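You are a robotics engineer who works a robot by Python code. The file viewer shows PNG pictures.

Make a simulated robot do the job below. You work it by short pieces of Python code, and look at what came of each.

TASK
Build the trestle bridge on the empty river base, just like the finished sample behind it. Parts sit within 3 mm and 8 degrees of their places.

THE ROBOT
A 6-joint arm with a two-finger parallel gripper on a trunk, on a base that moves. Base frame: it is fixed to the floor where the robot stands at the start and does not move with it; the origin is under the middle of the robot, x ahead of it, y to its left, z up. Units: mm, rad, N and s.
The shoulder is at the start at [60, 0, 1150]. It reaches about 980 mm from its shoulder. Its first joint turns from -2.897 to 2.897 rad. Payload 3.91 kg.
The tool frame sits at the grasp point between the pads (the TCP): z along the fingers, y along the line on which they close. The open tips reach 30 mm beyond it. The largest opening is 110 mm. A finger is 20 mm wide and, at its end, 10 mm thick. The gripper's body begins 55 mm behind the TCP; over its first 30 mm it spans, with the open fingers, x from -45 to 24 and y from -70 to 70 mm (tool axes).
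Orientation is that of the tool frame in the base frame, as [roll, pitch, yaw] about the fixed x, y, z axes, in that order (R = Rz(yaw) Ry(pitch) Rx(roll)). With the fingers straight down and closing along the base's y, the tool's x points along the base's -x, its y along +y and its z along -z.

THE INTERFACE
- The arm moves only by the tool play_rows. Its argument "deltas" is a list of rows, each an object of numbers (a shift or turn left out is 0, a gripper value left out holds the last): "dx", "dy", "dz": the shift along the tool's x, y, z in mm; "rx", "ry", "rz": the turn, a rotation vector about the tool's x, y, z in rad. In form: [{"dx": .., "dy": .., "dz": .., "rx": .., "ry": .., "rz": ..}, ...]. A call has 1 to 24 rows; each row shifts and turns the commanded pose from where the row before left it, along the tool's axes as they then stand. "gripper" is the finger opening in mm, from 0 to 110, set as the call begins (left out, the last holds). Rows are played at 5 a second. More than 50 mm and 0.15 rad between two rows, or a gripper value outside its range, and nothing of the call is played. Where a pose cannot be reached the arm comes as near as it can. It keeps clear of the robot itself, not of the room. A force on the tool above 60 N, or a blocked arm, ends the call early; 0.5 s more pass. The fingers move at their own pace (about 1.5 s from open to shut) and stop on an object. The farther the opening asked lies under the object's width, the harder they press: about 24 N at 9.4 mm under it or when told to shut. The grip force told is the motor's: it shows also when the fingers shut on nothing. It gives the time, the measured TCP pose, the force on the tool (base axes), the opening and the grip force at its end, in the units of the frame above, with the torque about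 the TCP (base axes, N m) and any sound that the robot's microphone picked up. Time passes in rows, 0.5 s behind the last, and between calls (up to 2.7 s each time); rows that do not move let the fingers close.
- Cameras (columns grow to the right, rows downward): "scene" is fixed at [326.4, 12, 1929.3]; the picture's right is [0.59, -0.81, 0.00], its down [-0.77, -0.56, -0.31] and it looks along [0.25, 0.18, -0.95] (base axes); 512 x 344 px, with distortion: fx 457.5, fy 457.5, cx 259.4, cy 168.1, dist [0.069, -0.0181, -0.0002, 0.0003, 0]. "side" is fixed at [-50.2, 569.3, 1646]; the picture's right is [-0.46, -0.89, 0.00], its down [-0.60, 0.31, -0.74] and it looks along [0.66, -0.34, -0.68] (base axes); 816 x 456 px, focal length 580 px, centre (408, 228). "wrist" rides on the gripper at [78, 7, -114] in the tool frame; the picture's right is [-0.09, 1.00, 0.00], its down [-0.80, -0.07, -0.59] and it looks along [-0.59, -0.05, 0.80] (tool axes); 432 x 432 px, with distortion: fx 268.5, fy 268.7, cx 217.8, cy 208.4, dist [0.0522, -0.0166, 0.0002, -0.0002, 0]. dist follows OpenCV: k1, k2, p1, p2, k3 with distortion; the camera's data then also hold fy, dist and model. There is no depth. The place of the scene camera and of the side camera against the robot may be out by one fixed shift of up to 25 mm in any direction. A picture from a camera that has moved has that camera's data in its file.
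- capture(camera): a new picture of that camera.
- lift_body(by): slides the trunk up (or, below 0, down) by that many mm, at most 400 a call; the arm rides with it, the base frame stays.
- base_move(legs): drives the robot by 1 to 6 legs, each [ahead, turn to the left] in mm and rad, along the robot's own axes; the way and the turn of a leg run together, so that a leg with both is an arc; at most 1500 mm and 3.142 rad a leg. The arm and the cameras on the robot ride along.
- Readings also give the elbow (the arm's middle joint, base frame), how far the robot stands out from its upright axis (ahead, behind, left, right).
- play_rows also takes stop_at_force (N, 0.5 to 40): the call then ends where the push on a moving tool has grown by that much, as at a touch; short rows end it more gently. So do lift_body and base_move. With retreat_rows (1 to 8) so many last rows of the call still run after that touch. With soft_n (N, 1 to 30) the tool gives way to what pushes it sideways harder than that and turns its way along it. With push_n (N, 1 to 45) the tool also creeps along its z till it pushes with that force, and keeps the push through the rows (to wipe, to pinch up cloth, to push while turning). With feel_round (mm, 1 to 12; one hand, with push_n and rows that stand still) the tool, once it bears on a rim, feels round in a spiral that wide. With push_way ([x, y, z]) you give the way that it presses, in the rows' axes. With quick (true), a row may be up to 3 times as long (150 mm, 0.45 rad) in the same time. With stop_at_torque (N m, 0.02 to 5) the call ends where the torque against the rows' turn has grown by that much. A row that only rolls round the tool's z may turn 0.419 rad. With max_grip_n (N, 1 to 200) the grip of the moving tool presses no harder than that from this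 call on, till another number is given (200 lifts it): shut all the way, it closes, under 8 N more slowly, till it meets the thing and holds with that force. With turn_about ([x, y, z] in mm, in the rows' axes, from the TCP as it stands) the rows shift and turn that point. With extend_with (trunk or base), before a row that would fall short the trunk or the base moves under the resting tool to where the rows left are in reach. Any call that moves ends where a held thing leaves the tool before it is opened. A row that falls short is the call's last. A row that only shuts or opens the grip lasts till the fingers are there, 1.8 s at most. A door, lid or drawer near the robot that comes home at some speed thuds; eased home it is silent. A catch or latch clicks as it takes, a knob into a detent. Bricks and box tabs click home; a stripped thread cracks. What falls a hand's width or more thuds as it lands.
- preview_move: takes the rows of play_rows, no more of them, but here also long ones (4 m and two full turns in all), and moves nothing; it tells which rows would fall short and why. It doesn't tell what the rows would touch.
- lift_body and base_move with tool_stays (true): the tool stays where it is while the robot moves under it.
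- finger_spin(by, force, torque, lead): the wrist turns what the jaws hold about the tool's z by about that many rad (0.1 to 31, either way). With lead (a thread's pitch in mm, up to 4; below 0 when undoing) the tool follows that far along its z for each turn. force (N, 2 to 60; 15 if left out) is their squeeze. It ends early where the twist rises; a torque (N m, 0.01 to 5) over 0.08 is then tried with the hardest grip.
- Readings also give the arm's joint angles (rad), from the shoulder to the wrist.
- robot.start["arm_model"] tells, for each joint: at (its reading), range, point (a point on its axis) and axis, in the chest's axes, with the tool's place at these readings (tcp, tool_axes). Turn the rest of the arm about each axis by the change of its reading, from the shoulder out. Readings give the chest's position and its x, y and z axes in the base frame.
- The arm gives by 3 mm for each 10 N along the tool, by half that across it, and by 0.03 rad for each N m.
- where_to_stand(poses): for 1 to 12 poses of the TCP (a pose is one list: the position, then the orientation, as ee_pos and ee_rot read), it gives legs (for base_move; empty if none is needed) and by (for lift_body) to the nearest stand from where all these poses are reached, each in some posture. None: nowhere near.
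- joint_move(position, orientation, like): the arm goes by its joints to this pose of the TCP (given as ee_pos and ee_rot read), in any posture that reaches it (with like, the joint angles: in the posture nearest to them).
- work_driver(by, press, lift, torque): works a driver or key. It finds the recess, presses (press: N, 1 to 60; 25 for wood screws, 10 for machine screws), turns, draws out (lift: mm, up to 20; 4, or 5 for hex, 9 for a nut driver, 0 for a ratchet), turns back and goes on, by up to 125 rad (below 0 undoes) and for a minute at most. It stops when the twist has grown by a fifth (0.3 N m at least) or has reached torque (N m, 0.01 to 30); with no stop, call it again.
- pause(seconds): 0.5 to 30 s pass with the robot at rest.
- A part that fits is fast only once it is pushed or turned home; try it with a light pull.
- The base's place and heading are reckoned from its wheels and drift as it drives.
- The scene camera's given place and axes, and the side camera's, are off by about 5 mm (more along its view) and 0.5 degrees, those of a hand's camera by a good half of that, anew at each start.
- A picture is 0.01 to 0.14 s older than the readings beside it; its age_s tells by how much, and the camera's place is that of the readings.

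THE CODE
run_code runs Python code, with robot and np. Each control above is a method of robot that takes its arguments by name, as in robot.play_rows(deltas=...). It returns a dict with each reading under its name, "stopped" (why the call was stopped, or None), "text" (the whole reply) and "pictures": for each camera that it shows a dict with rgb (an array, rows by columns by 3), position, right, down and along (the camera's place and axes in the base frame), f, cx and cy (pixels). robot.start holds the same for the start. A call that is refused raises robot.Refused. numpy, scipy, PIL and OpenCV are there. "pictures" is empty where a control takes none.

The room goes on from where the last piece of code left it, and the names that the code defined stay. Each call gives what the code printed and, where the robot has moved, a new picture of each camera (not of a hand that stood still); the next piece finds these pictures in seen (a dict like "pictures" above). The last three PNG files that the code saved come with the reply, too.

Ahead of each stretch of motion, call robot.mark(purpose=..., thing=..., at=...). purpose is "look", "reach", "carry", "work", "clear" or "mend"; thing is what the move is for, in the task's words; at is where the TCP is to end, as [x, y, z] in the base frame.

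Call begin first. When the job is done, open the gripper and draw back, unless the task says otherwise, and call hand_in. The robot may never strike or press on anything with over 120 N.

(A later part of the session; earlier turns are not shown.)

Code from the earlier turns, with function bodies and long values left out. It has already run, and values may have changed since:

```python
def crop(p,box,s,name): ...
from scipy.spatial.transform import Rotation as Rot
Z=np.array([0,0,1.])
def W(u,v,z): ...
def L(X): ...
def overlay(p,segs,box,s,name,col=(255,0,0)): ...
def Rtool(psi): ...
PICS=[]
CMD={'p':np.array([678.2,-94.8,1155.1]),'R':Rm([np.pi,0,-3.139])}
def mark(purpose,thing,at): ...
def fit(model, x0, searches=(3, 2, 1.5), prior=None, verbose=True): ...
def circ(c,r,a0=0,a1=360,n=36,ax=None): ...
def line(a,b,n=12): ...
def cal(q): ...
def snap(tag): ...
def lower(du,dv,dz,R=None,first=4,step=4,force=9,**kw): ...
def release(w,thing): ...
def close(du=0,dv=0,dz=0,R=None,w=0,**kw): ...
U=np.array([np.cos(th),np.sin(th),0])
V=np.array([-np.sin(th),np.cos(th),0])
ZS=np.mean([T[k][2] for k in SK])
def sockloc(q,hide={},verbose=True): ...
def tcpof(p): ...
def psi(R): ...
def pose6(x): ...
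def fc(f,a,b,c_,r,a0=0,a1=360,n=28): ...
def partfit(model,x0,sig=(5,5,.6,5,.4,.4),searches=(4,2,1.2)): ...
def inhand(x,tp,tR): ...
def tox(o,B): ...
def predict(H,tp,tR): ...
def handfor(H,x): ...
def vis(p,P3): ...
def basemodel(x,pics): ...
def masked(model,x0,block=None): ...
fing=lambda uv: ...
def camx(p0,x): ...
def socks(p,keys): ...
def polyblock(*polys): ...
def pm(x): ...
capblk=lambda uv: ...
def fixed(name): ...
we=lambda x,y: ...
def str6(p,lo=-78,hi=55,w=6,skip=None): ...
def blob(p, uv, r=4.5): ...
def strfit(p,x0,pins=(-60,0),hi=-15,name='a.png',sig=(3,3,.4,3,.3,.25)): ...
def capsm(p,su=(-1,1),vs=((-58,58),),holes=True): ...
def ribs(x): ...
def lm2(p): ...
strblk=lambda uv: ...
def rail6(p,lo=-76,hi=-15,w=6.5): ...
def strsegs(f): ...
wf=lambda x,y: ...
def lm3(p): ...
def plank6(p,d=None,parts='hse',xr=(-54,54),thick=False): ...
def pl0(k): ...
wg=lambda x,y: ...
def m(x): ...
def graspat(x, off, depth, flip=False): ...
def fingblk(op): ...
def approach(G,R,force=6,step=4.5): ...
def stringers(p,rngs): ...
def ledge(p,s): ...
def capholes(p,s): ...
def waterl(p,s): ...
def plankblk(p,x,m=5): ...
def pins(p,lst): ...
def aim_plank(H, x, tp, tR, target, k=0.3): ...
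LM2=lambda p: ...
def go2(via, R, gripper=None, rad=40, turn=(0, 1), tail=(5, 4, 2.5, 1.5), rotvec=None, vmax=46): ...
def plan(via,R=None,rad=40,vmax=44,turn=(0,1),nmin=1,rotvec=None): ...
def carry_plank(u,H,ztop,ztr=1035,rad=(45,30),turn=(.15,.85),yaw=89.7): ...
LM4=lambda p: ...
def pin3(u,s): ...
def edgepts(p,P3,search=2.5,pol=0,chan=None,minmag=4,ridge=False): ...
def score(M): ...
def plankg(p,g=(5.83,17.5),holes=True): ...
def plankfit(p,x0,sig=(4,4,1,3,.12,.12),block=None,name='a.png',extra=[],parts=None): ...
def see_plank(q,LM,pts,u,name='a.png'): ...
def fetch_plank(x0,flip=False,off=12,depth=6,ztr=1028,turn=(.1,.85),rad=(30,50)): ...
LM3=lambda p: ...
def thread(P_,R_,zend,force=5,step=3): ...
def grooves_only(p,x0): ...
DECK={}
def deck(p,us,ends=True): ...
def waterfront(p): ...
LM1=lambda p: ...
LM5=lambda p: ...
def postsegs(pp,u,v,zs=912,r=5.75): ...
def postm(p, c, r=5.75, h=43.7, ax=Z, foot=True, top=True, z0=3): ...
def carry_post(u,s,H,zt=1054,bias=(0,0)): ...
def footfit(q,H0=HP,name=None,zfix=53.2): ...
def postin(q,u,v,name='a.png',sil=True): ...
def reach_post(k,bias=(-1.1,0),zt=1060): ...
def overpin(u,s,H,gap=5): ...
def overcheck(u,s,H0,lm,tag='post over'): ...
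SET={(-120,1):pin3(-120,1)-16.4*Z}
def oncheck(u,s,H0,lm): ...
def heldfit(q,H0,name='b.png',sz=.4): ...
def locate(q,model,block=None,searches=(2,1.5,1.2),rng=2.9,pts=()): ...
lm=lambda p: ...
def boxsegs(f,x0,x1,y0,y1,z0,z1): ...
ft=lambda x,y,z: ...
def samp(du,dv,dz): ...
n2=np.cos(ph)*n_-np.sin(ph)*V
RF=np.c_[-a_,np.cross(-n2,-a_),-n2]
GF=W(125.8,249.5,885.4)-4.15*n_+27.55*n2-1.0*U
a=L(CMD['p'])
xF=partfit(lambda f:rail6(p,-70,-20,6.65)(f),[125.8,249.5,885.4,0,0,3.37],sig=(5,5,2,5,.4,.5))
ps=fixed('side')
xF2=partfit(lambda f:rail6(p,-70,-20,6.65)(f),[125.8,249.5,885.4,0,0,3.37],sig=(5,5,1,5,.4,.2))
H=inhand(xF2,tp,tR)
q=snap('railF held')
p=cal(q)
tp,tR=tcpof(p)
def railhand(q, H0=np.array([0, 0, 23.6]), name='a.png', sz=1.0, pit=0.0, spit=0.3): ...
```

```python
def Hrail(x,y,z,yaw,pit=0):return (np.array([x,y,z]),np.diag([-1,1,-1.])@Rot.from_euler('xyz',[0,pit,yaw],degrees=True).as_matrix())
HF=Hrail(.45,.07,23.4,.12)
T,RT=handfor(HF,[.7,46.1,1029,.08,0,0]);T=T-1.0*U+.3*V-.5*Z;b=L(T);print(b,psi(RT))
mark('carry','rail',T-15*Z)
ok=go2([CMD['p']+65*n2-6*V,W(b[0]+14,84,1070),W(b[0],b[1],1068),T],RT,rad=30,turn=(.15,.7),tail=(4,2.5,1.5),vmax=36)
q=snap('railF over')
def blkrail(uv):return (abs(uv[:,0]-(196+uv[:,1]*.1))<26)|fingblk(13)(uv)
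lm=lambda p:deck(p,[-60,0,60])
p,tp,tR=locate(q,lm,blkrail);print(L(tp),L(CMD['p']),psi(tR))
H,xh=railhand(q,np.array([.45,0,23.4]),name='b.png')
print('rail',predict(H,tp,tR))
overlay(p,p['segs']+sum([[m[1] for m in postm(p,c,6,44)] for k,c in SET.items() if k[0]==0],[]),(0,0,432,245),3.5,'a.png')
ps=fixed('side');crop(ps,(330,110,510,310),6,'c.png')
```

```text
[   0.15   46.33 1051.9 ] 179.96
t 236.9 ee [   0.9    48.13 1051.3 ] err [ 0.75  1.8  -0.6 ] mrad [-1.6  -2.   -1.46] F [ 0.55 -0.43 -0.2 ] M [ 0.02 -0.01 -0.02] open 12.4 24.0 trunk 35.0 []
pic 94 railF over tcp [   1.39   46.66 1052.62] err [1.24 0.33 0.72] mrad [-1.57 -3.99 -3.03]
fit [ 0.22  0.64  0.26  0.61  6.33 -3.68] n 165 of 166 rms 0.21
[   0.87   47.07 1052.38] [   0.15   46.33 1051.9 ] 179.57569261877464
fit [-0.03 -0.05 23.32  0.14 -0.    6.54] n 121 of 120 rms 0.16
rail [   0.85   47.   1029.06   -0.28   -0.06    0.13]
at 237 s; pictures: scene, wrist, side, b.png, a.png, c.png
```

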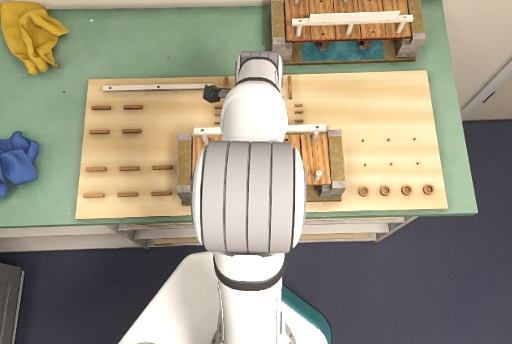

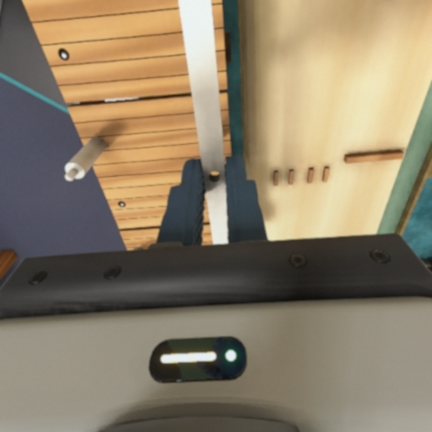

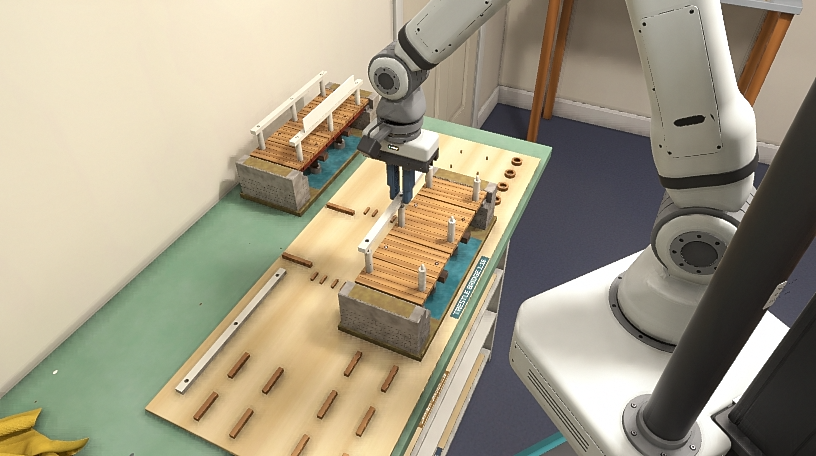

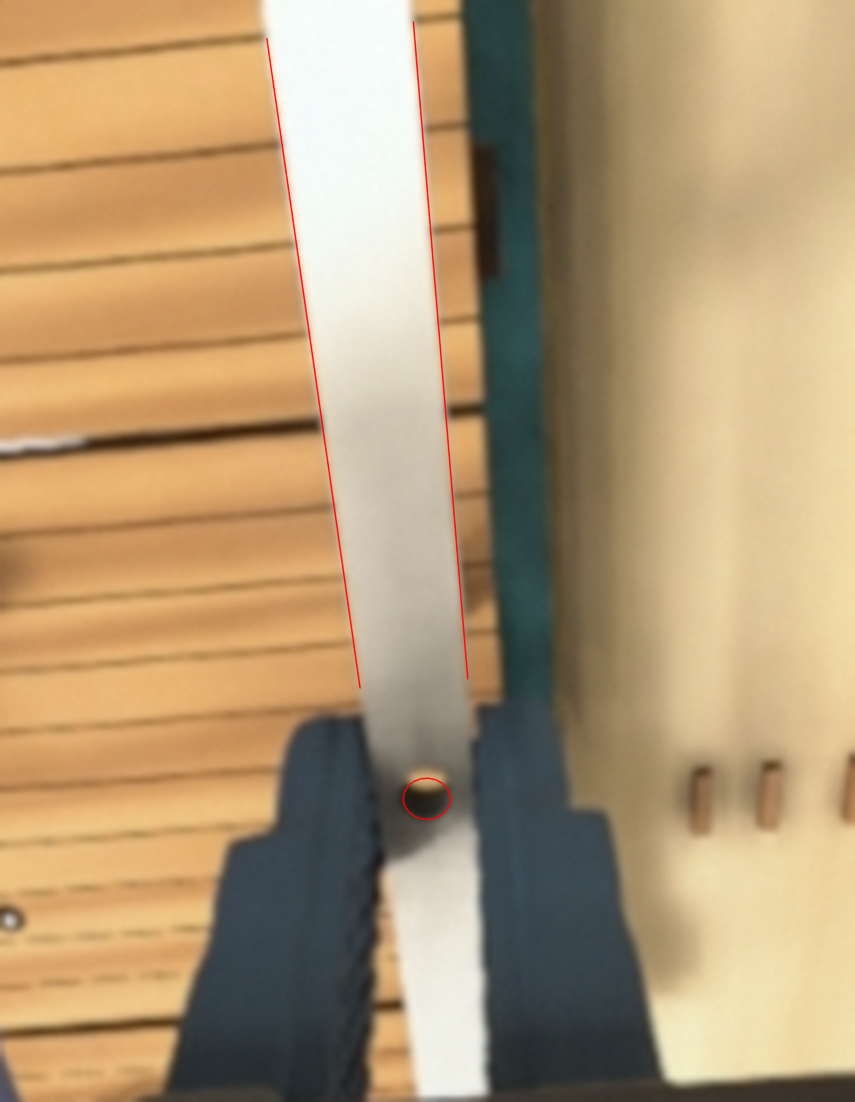

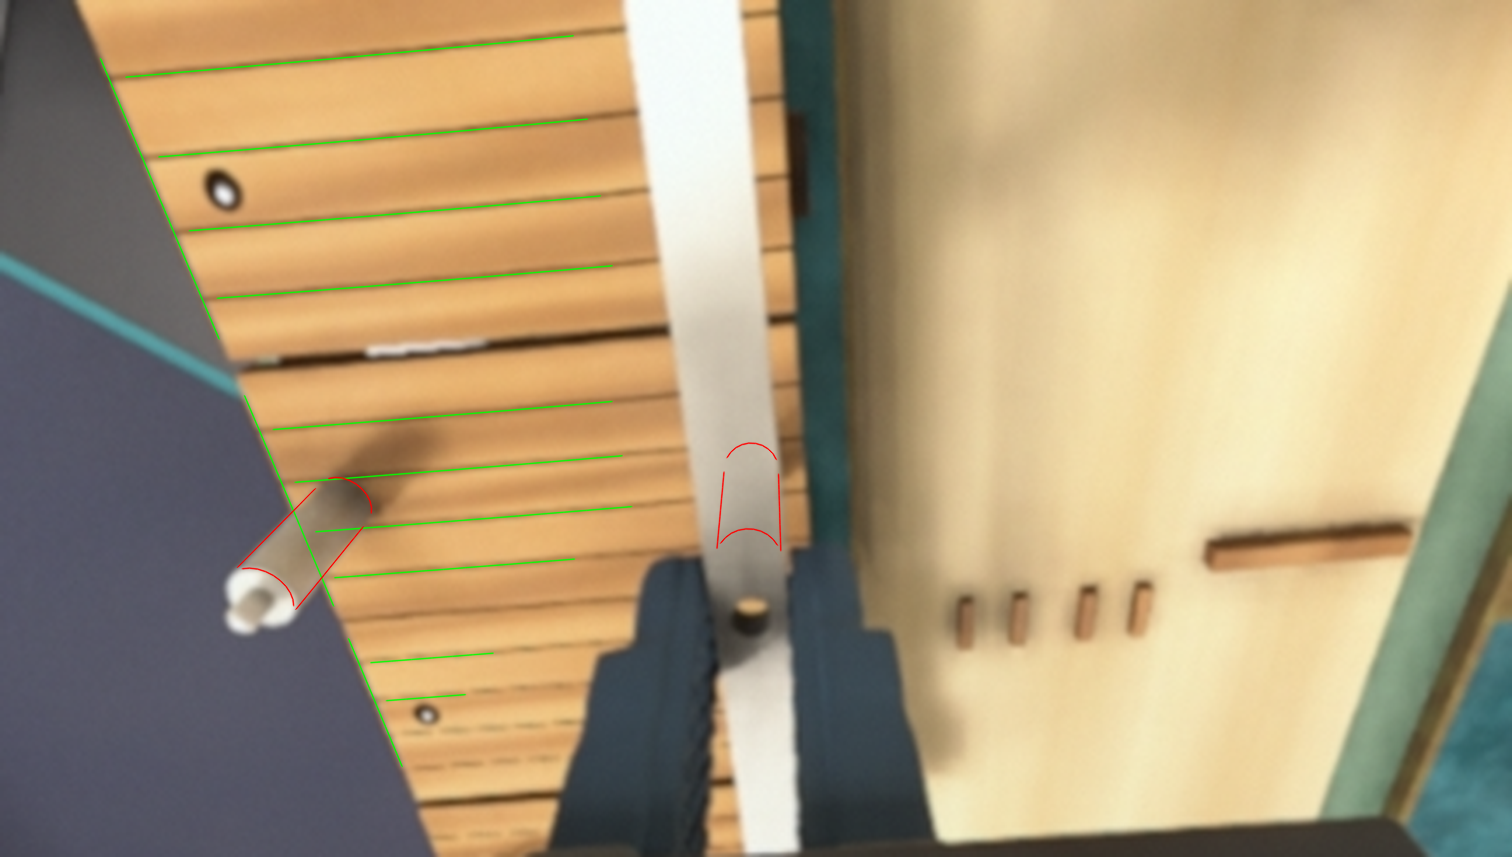

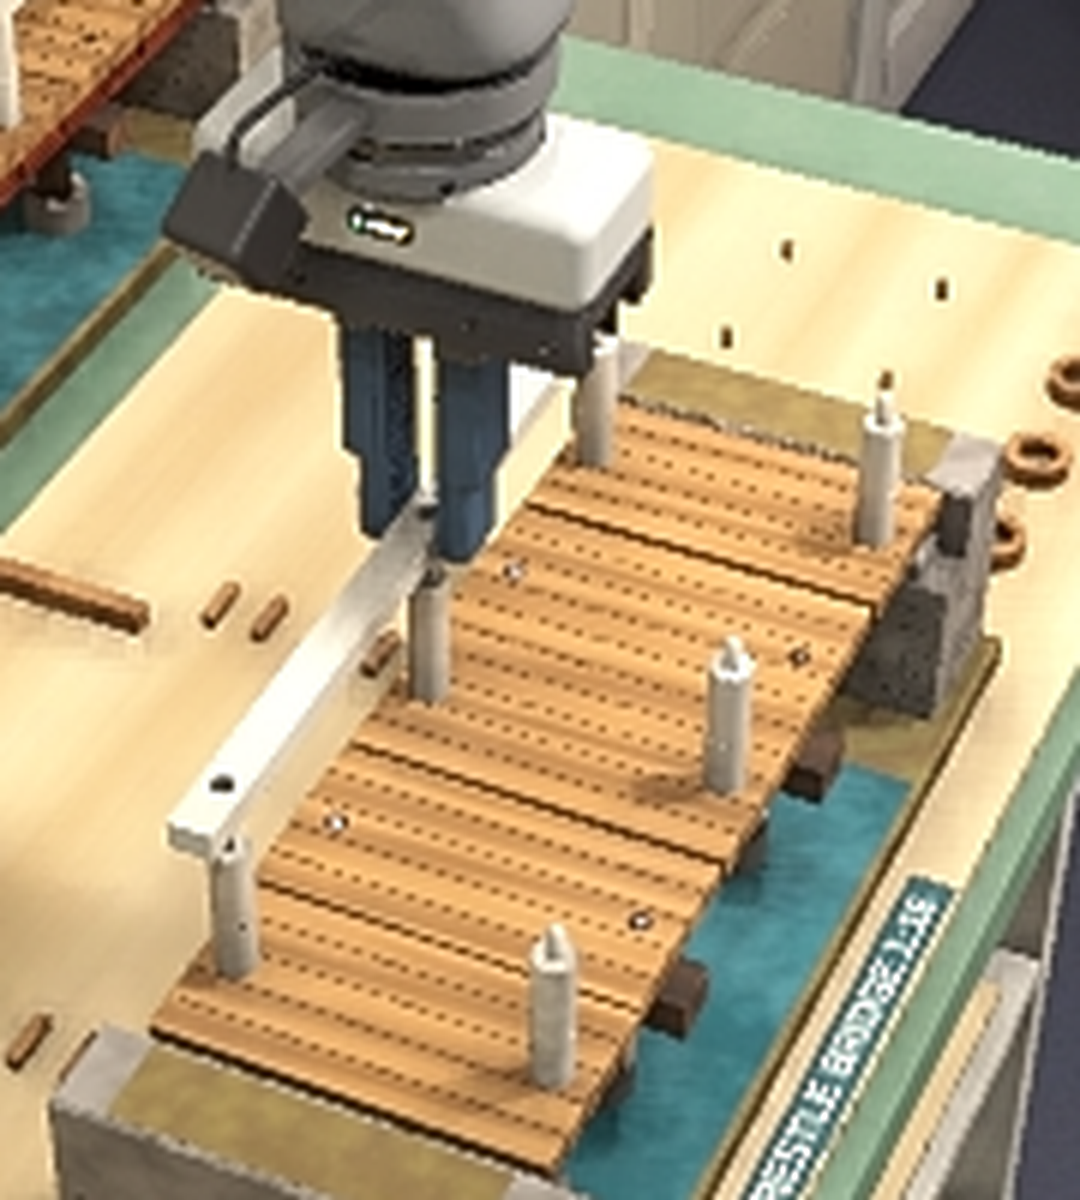

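```python
def blkrail(uv):
    c=195+uv[:,1]*.115;w=19.5-uv[:,1]*.035
    return (abs(uv[:,0]-c)<w+2)|fingblk(13)(uv)|((uv[:,0]>60)&(uv[:,0]<112)&(uv[:,1]>132)&(uv[:,1]<184))
def deck2(p,us):
    M=[]
    for u in us:
        f=pose6(DECK[u]);M+=plankg(p,(5.9,17.62),holes=False)(f)
        M+=[(p,line(f(s*57.95,-26,0),f(s*57.95,26,0),26),dict(chan=[1,0,0],minmag=15)) for s in(-1,1)]
    return M
lm=lambda p:deck2(p,[-60,0,60])
p,tp,tR=locate(q,lm,blkrail);print(L(tp),L(CMD['p']),psi(tR))
print('rail',predict(Hrail(.45,-.03,23.4,.14),tp,tR))
overlay(p,p['segs'],(0,0,300,245),4.5,'a.png')
# side camera: rail's left hole and end against the post below it
xr=predict(Hrail(.45,-.03,23.4,.14),tp,tR);f=pose6(xr)
overlay(ps,boxsegs(f,-136,136,-6.6,6.6,0,-8.3)+[fc(f,-120,0,0,3.05)]+[(circ(c+44*Z,6),(0,0,255)) for c in SET.values()]+[(circ(c,6),(0,0,255)) for c in SET.values()],(350,185,440,300),10,'b.png')
pc=fixed('scene')
overlay(pc,boxsegs(f,-136,136,-6.6,6.6,0,-8.3)+[fc(f,s,0,0,3.05) for s in(-120,120)]+[(circ(c+44*Z,6),(0,0,255)) for c in SET.values()]+[(circ(c,6),(0,0,255)) for c in SET.values()],(180,110,345,200),9,'c.png')
```

```text
fit [-0.9  -2.54  0.39 12.33  1.58 -0.31] n 229 of 224 rms 0.3
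[   0.32   45.47 1052.78] [   0.15   46.33 1051.9 ] 179.76693769270273
rail [  -0.08   45.69 1029.38   -0.09    0.62   -0.14]
at 237 s; pictures: a.png, b.png, c.png
```

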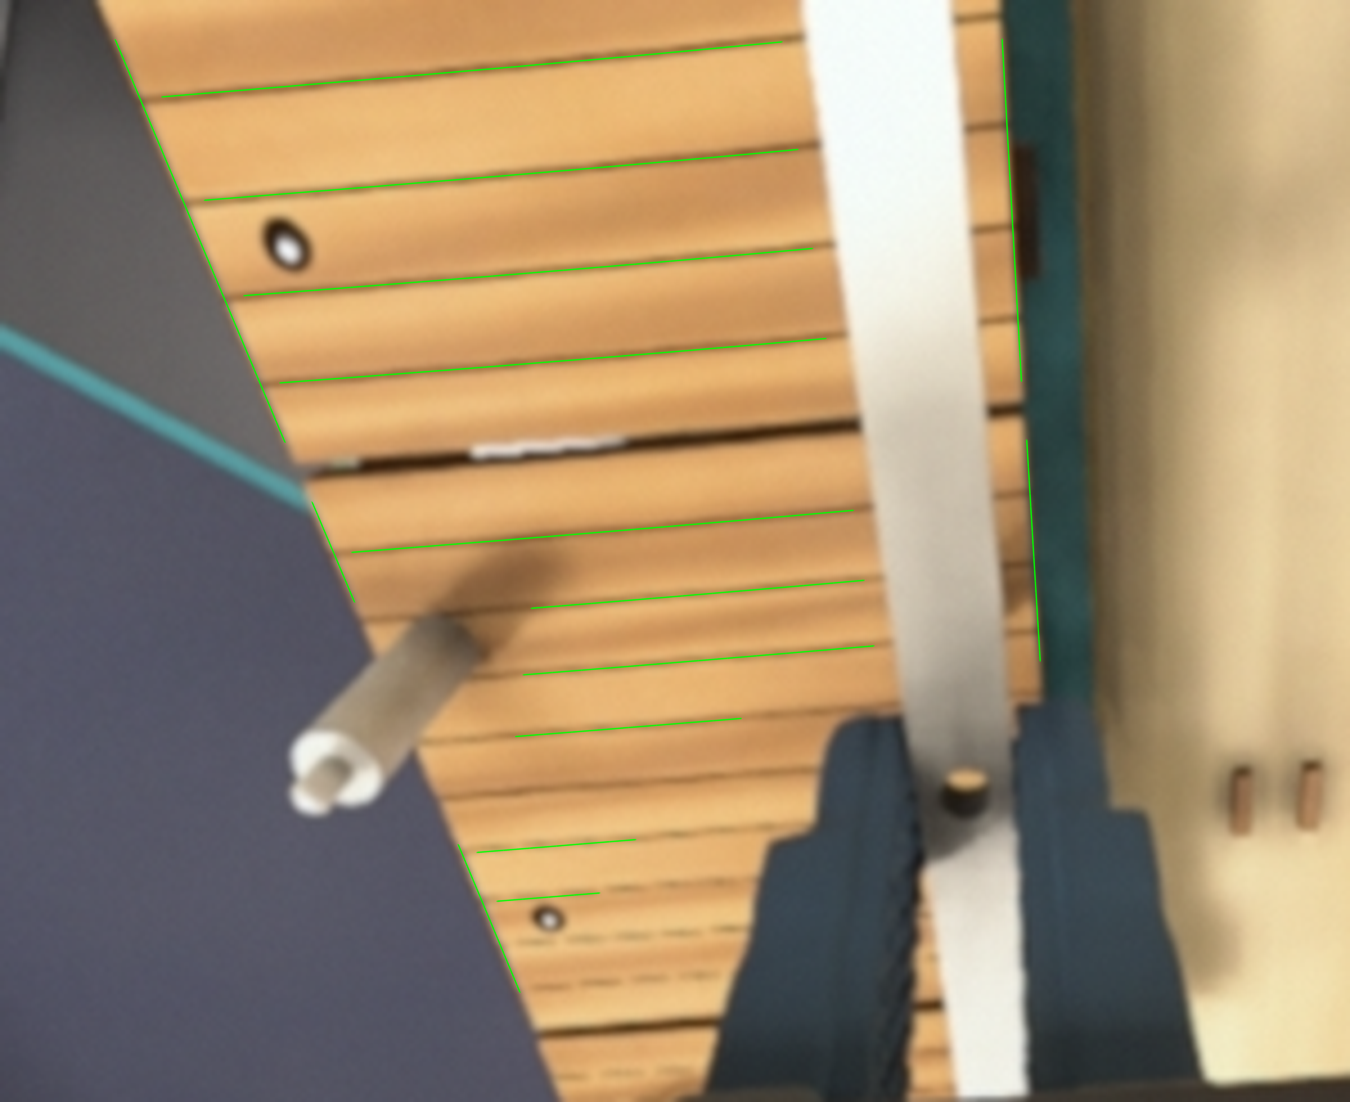

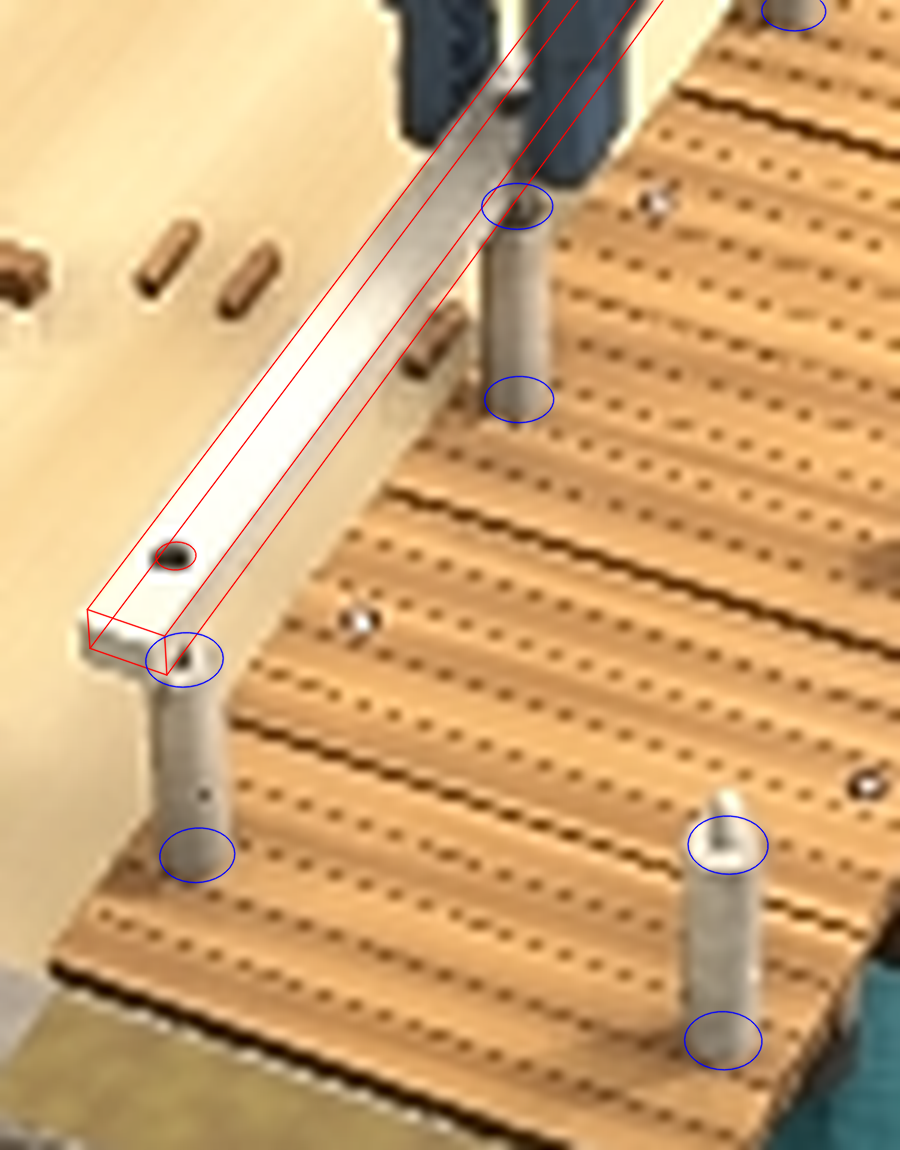

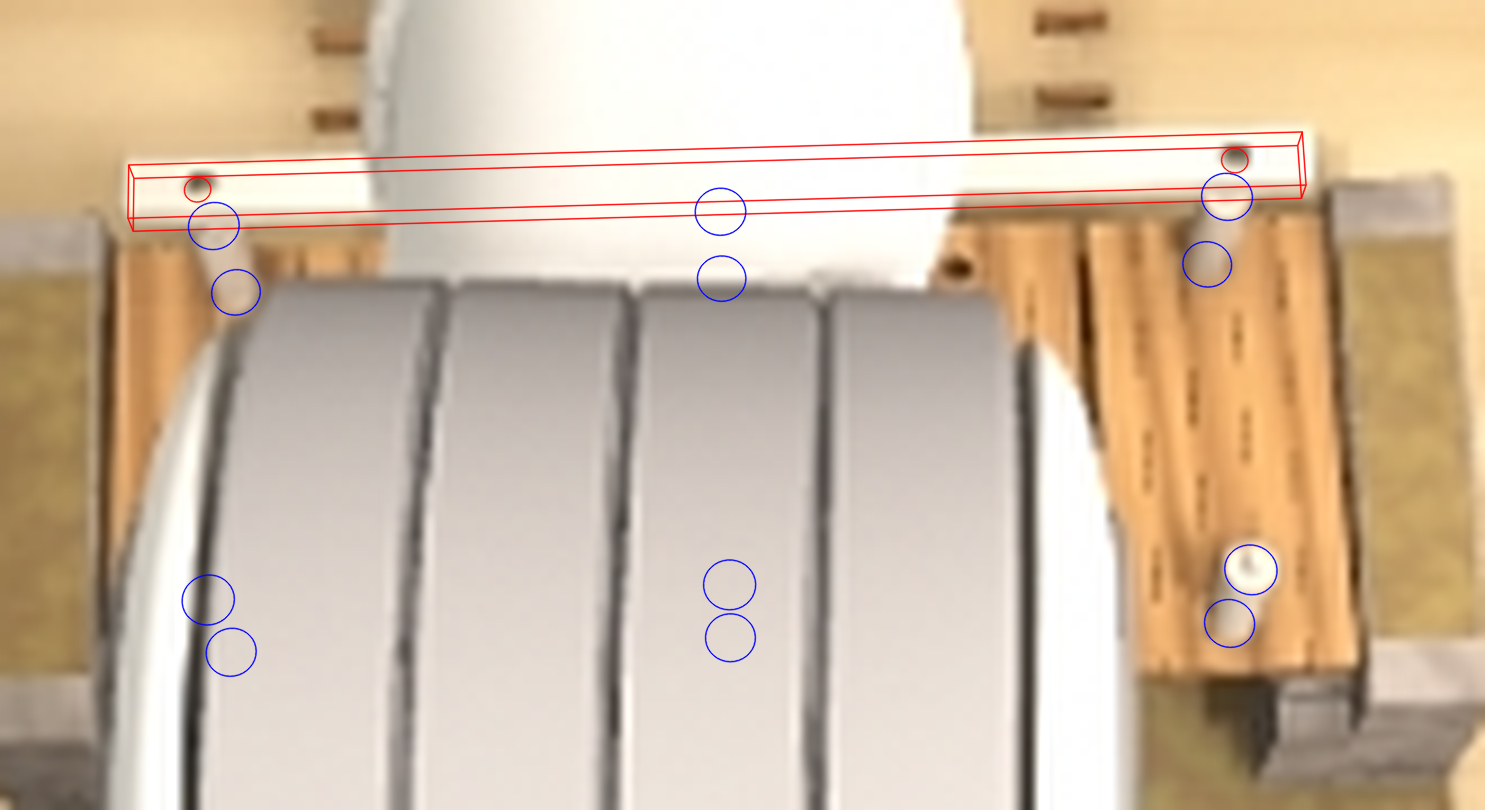

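```python
def locate3(q,us,block,extra=lambda p:[]):
    p0=cal(q);edgepts(p0,circ(W(0,0,ZS),5))
    def model(x):
        p=camx(p0,x[:6]);M=[]
        for u in us:
            f=pose6(DECK[u]);M+=plankg(p,(5.9,17.62),holes=False)(f)
            M+=[(p,line(f(s*(57.95+x[6]),-26,0),f(s*(57.95+x[6]),26,0),26),dict(chan=[1,0,0],minmag=15)) for s in(-1,1)]
        return M+extra(p)
    x0=np.array([.1,.1,.1,.1,.1,.1,.2]);mm=masked(model,x0,block)
    x=fit(mm,x0,searches=(3,2,1.2),prior=lambda x:np.r_[x[:3]/.8,x[3:5]/.5,x[5]/1.2,x[6]/.6]*.25)
    p=camx(p0,x[:6]);p['segs']=[(k[1],(0,255,0)) for k in mm(x)];return (p,)+tcpof(p)
p,tp,tR=locate3(q,[-60,0,60],blkrail);print(L(tp),L(CMD['p']),psi(tR))
print('rail',predict(Hrail(.45,-.03,23.4,.14),tp,tR))
print(pins(p,[(-60,-1),(60,-1)]))
x=fit(lambda x:postm(p,W(x[0],x[1],962),6,44),[.3,-46.3])
overlay(p,p['segs']+[m[1] for m in postm(p,W(x[0],x[1],962),6,44)],(0,0,300,245),4.5,'a.png')
```

```text
fit [-0.3   0.22  0.07  0.28  4.29 -1.9   0.32] n 231 of 225 rms 0.27
[   0.6    46.76 1052.36] [   0.15   46.33 1051.9 ] 179.67803728924983
rail [   0.14   46.7  1028.96   -0.18   -0.07    0.02]
pins {(-60, -1): array([  0.33, -45.98]), (60, -1): array([  1.78, -46.8 ])}
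{(-60, -1): array([  0.33, -45.98]), (60, -1): array([  1.78, -46.8 ])}
fit [  0.52 -46.26] n 44 of 48 rms 0.4
at 237 s; pictures: a.png
```

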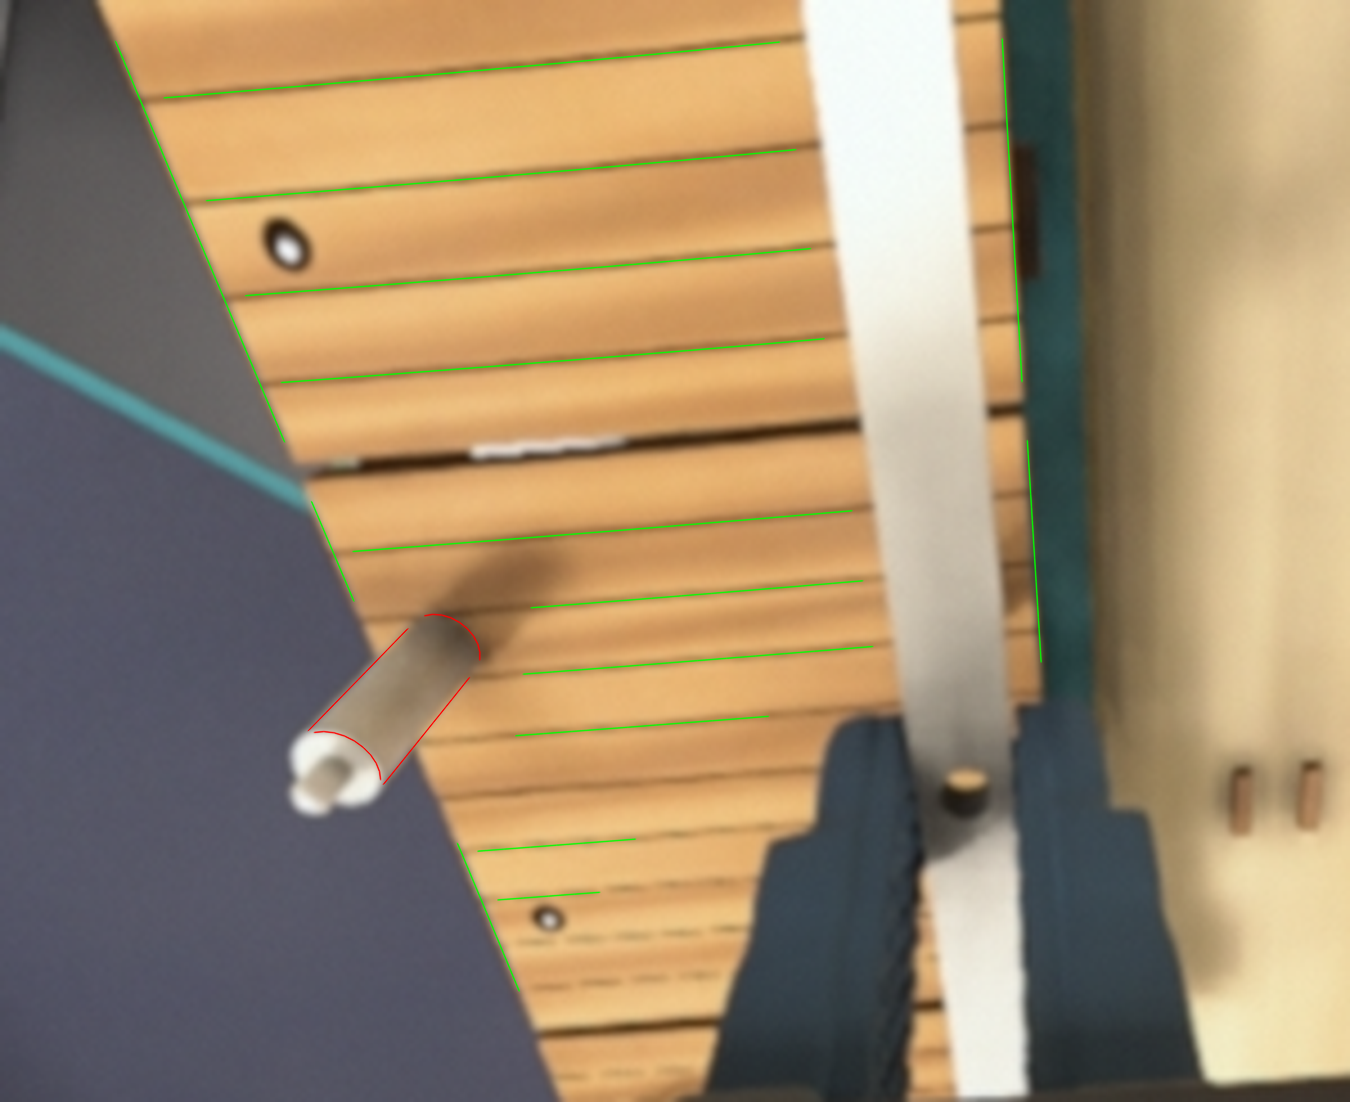

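```python
Rn=Rot.from_rotvec(.006*Z).as_matrix()@CMD['R']
ok=lower(.5,-.5,15.5,R=Rn,first=2,step=2.3,force=6)
q=snap('railF on')
p,tp,tR=locate3(q,[-60,0,60],blkrail);print(L(tp),L(CMD['p']),psi(tR))
H,xh=railhand(q,np.array([.45,0,23.4]),name='a.png',spit=1.)
print('rail',predict(H,tp,tR))
f=pose6([.7,46.1,1014.3,.08,0,0])
ps=fixed('side');overlay(ps,boxsegs(f,-137,137,-6.6,6.6,0,-8.3)+[fc(f,s,0,0,3.05) for s in(-120,120)],(345,140,455,290),8,'b.png')
pc=fixed('scene');overlay(pc,boxsegs(f,-137,137,-6.6,6.6,0,-8.3)+[fc(f,s,0,0,3.05) for s in(-120,120)],(180,110,345,200),9,'c.png')
```

```text
t 239.2 ee [   0.83   45.77 1038.7 ] err [ 0.18 -0.06  2.3 ] mrad [-1.58 -2.01 -0.46] F [ 0.36 -0.03  1.5 ] M [ 0.01 -0.04 -0.03] open 12.4 23.9 trunk 35.0 ["stopped in row 7: the force on the tool changed by as much as was asked; the commanded pose now lies on the row's line, as far along as the tool got"]
cmd now [   0.65   45.83 1039.7 ]
pic 95 railF on tcp [   1.43   45.56 1038.97] err [ 0.78 -0.27 -0.73] mrad [ 0.08 -2.14  0.76]
fit [ 0.8   0.71  0.43  0.25  3.76 -3.64  0.29] n 224 of 217 rms 0.27
[   1.78   46.01 1039.1 ] [   0.65   45.83 1039.7 ] 180.1389893430354
fit [ 4.83  0.52 15.79  0.24 -0.59  6.23] n 122 of 120 rms 0.27
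rail [  -3.07   46.52 1023.32    0.38    0.02   -0.5 ]
at 239 s; pictures: scene, wrist, side, a.png, b.png, c.png
```

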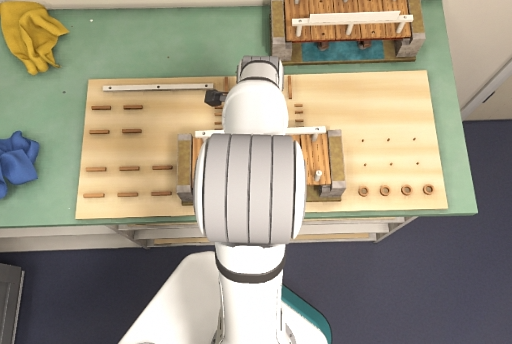

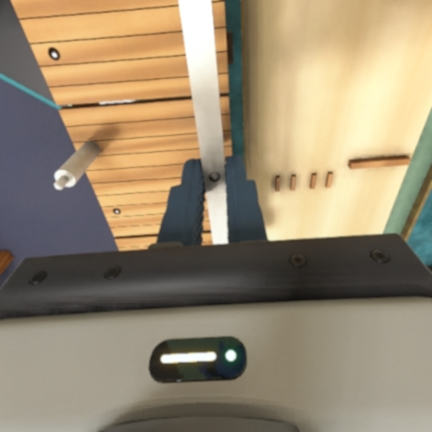

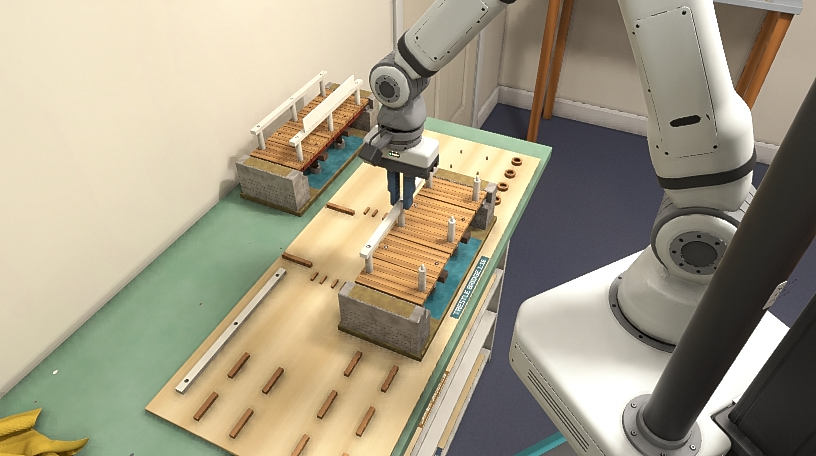

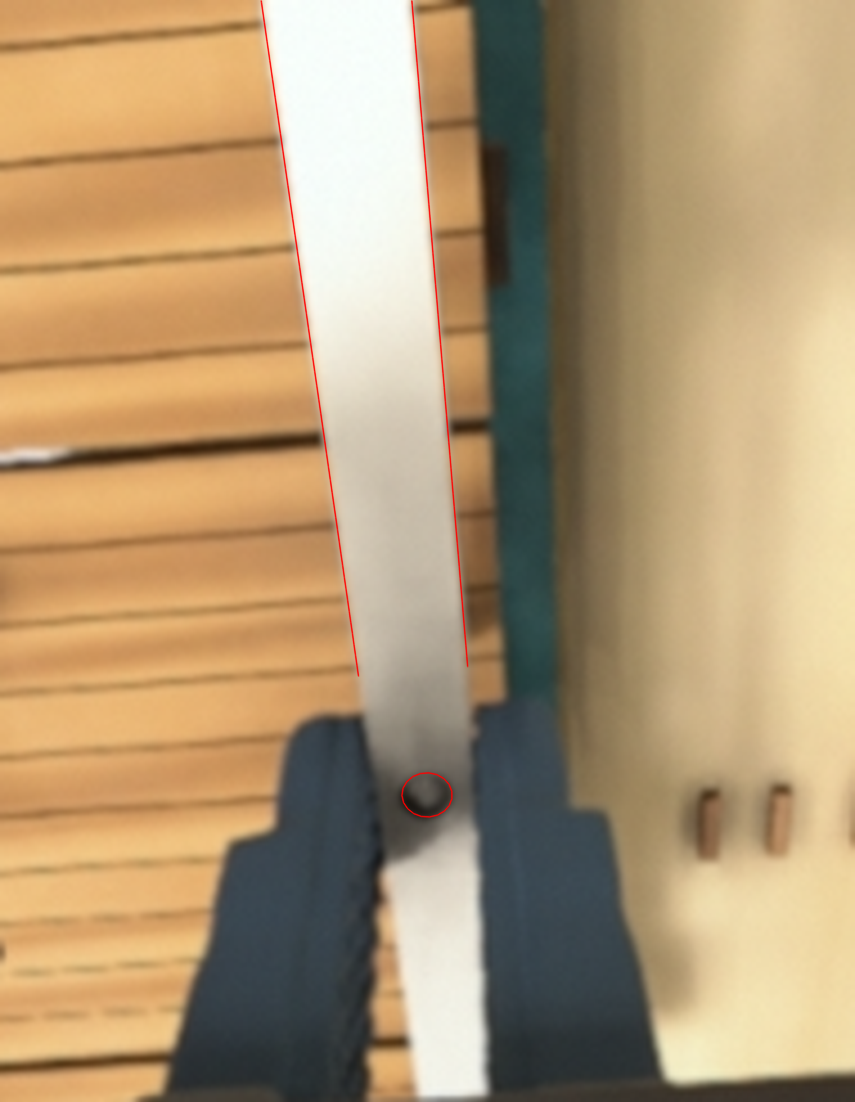

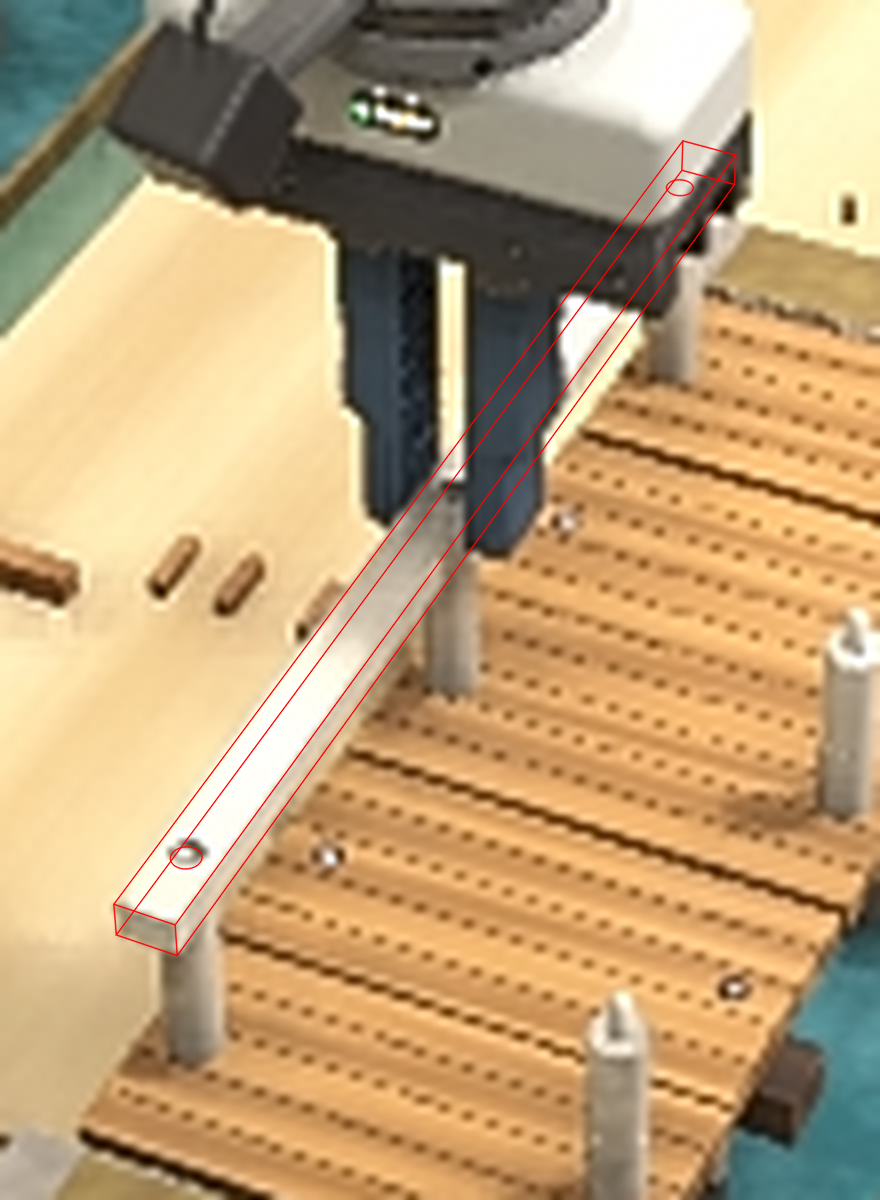

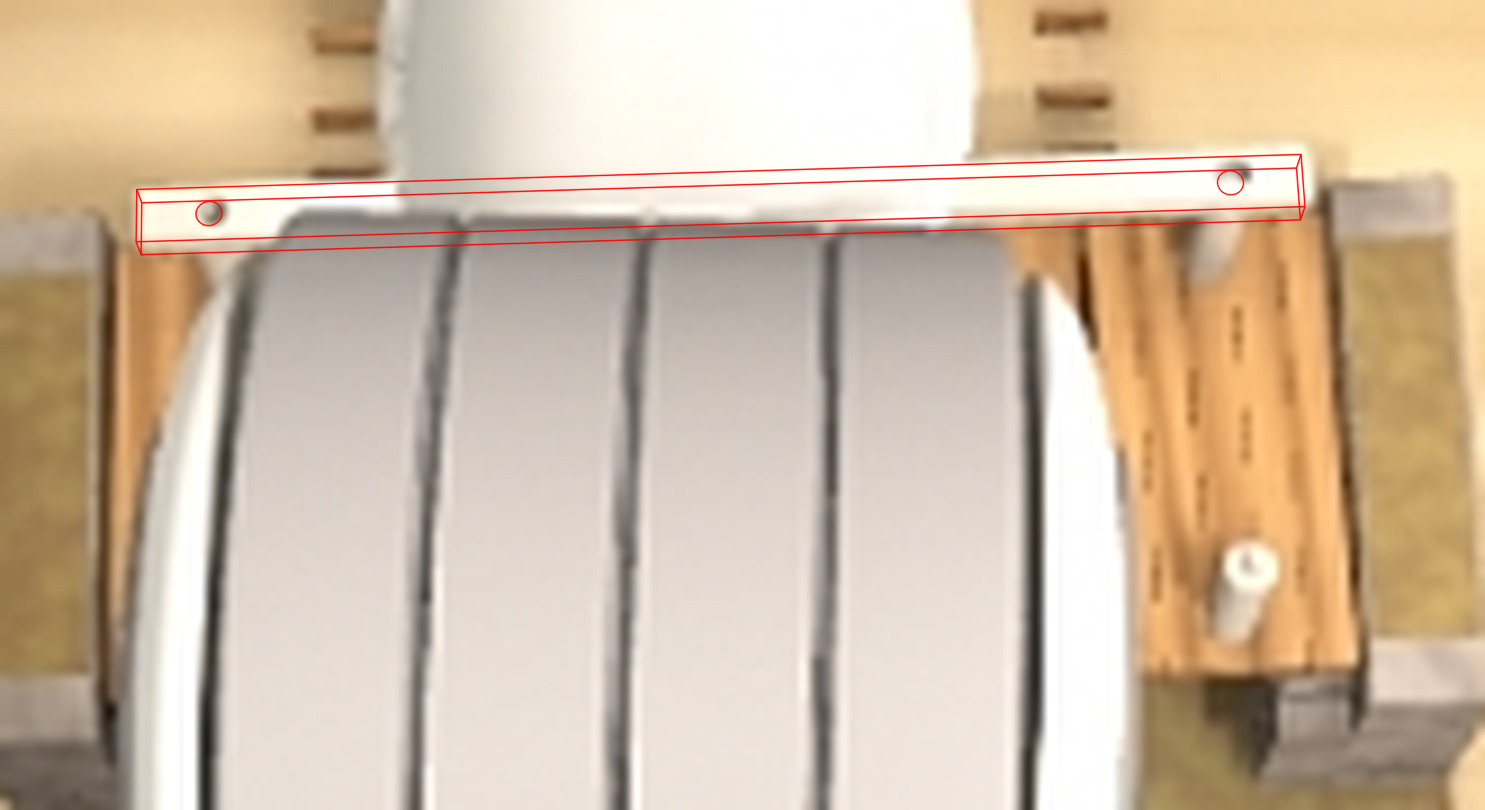

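```python
CMD['p']=CMD['p']+Z*(1038.7-L(CMD['p'])[2])
release(23,'rail')
q=snap('railF free')
R180=Rtool(180.1);GN=W(-249.9-.7,231.5,900.4);a=L(CMD['p'])
mark('reach','rail',GN)
ok=go2([W(a[0],a[1],1078),W(-70,100,1066),W(-246,229,975),W(-250.6,231.5,940),GN],R180,rad=28,turn=(.2,.7),tail=(7,5,3,1.5))
q=snap('railN at');H,xh=railhand(q,np.array([0,0,23.8]),name='a.png',sz=.3)
f=pose6([.7,46.1,1014.5,.08,0,0])
ps=fixed('side');overlay(ps,[fc(f,s,0,0,3.05) for s in(-120,0,120)]+boxsegs(f,-137,137,-6.6,6.6,0,-8.5)[:0],(345,140,495,310),7,'b.png')
pc=fixed('scene');overlay(pc,[fc(f,s,0,0,3.05) for s in(-120,0,120)],(180,110,345,200),9,'c.png')
```

```text
t 240.0 ee [   0.95   45.92 1038.5 ] err [ 0.3   0.09 -0.2 ] mrad [-1.58 -2.01 -0.46] F [ 0.11 -0.34 -0.4 ] M [-0.04  0.    0.02] open 23.4 0.1 trunk 35.0 ['mean force: [0.01, -0.17, 0.47]']
pic 96 railF free tcp [   1.58   45.67 1038.68] err [ 0.93 -0.16 -0.02] mrad [-0.25 -2.33  0.64]
t 243.5 ee [-248.37  232.78  900.6 ] err [2.23 1.28 0.2 ] mrad [ 4.59 -5.   -4.89] F [ 0.   0.  -0.1] M [0.03 0.04 0.  ] open 23.4 0.0 trunk 35.0 []
pic 97 railN at tcp [-249.92  232.9   901.81] err [0.68 1.4  1.41] mrad [ 3.96 -5.63 -4.24]
fit [ 1.56 -1.42 23.69  0.25 -0.07  6.58] n 125 of 120 rms 0.14
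at 243 s; pictures: scene, wrist, side, a.png, b.png, c.png
```

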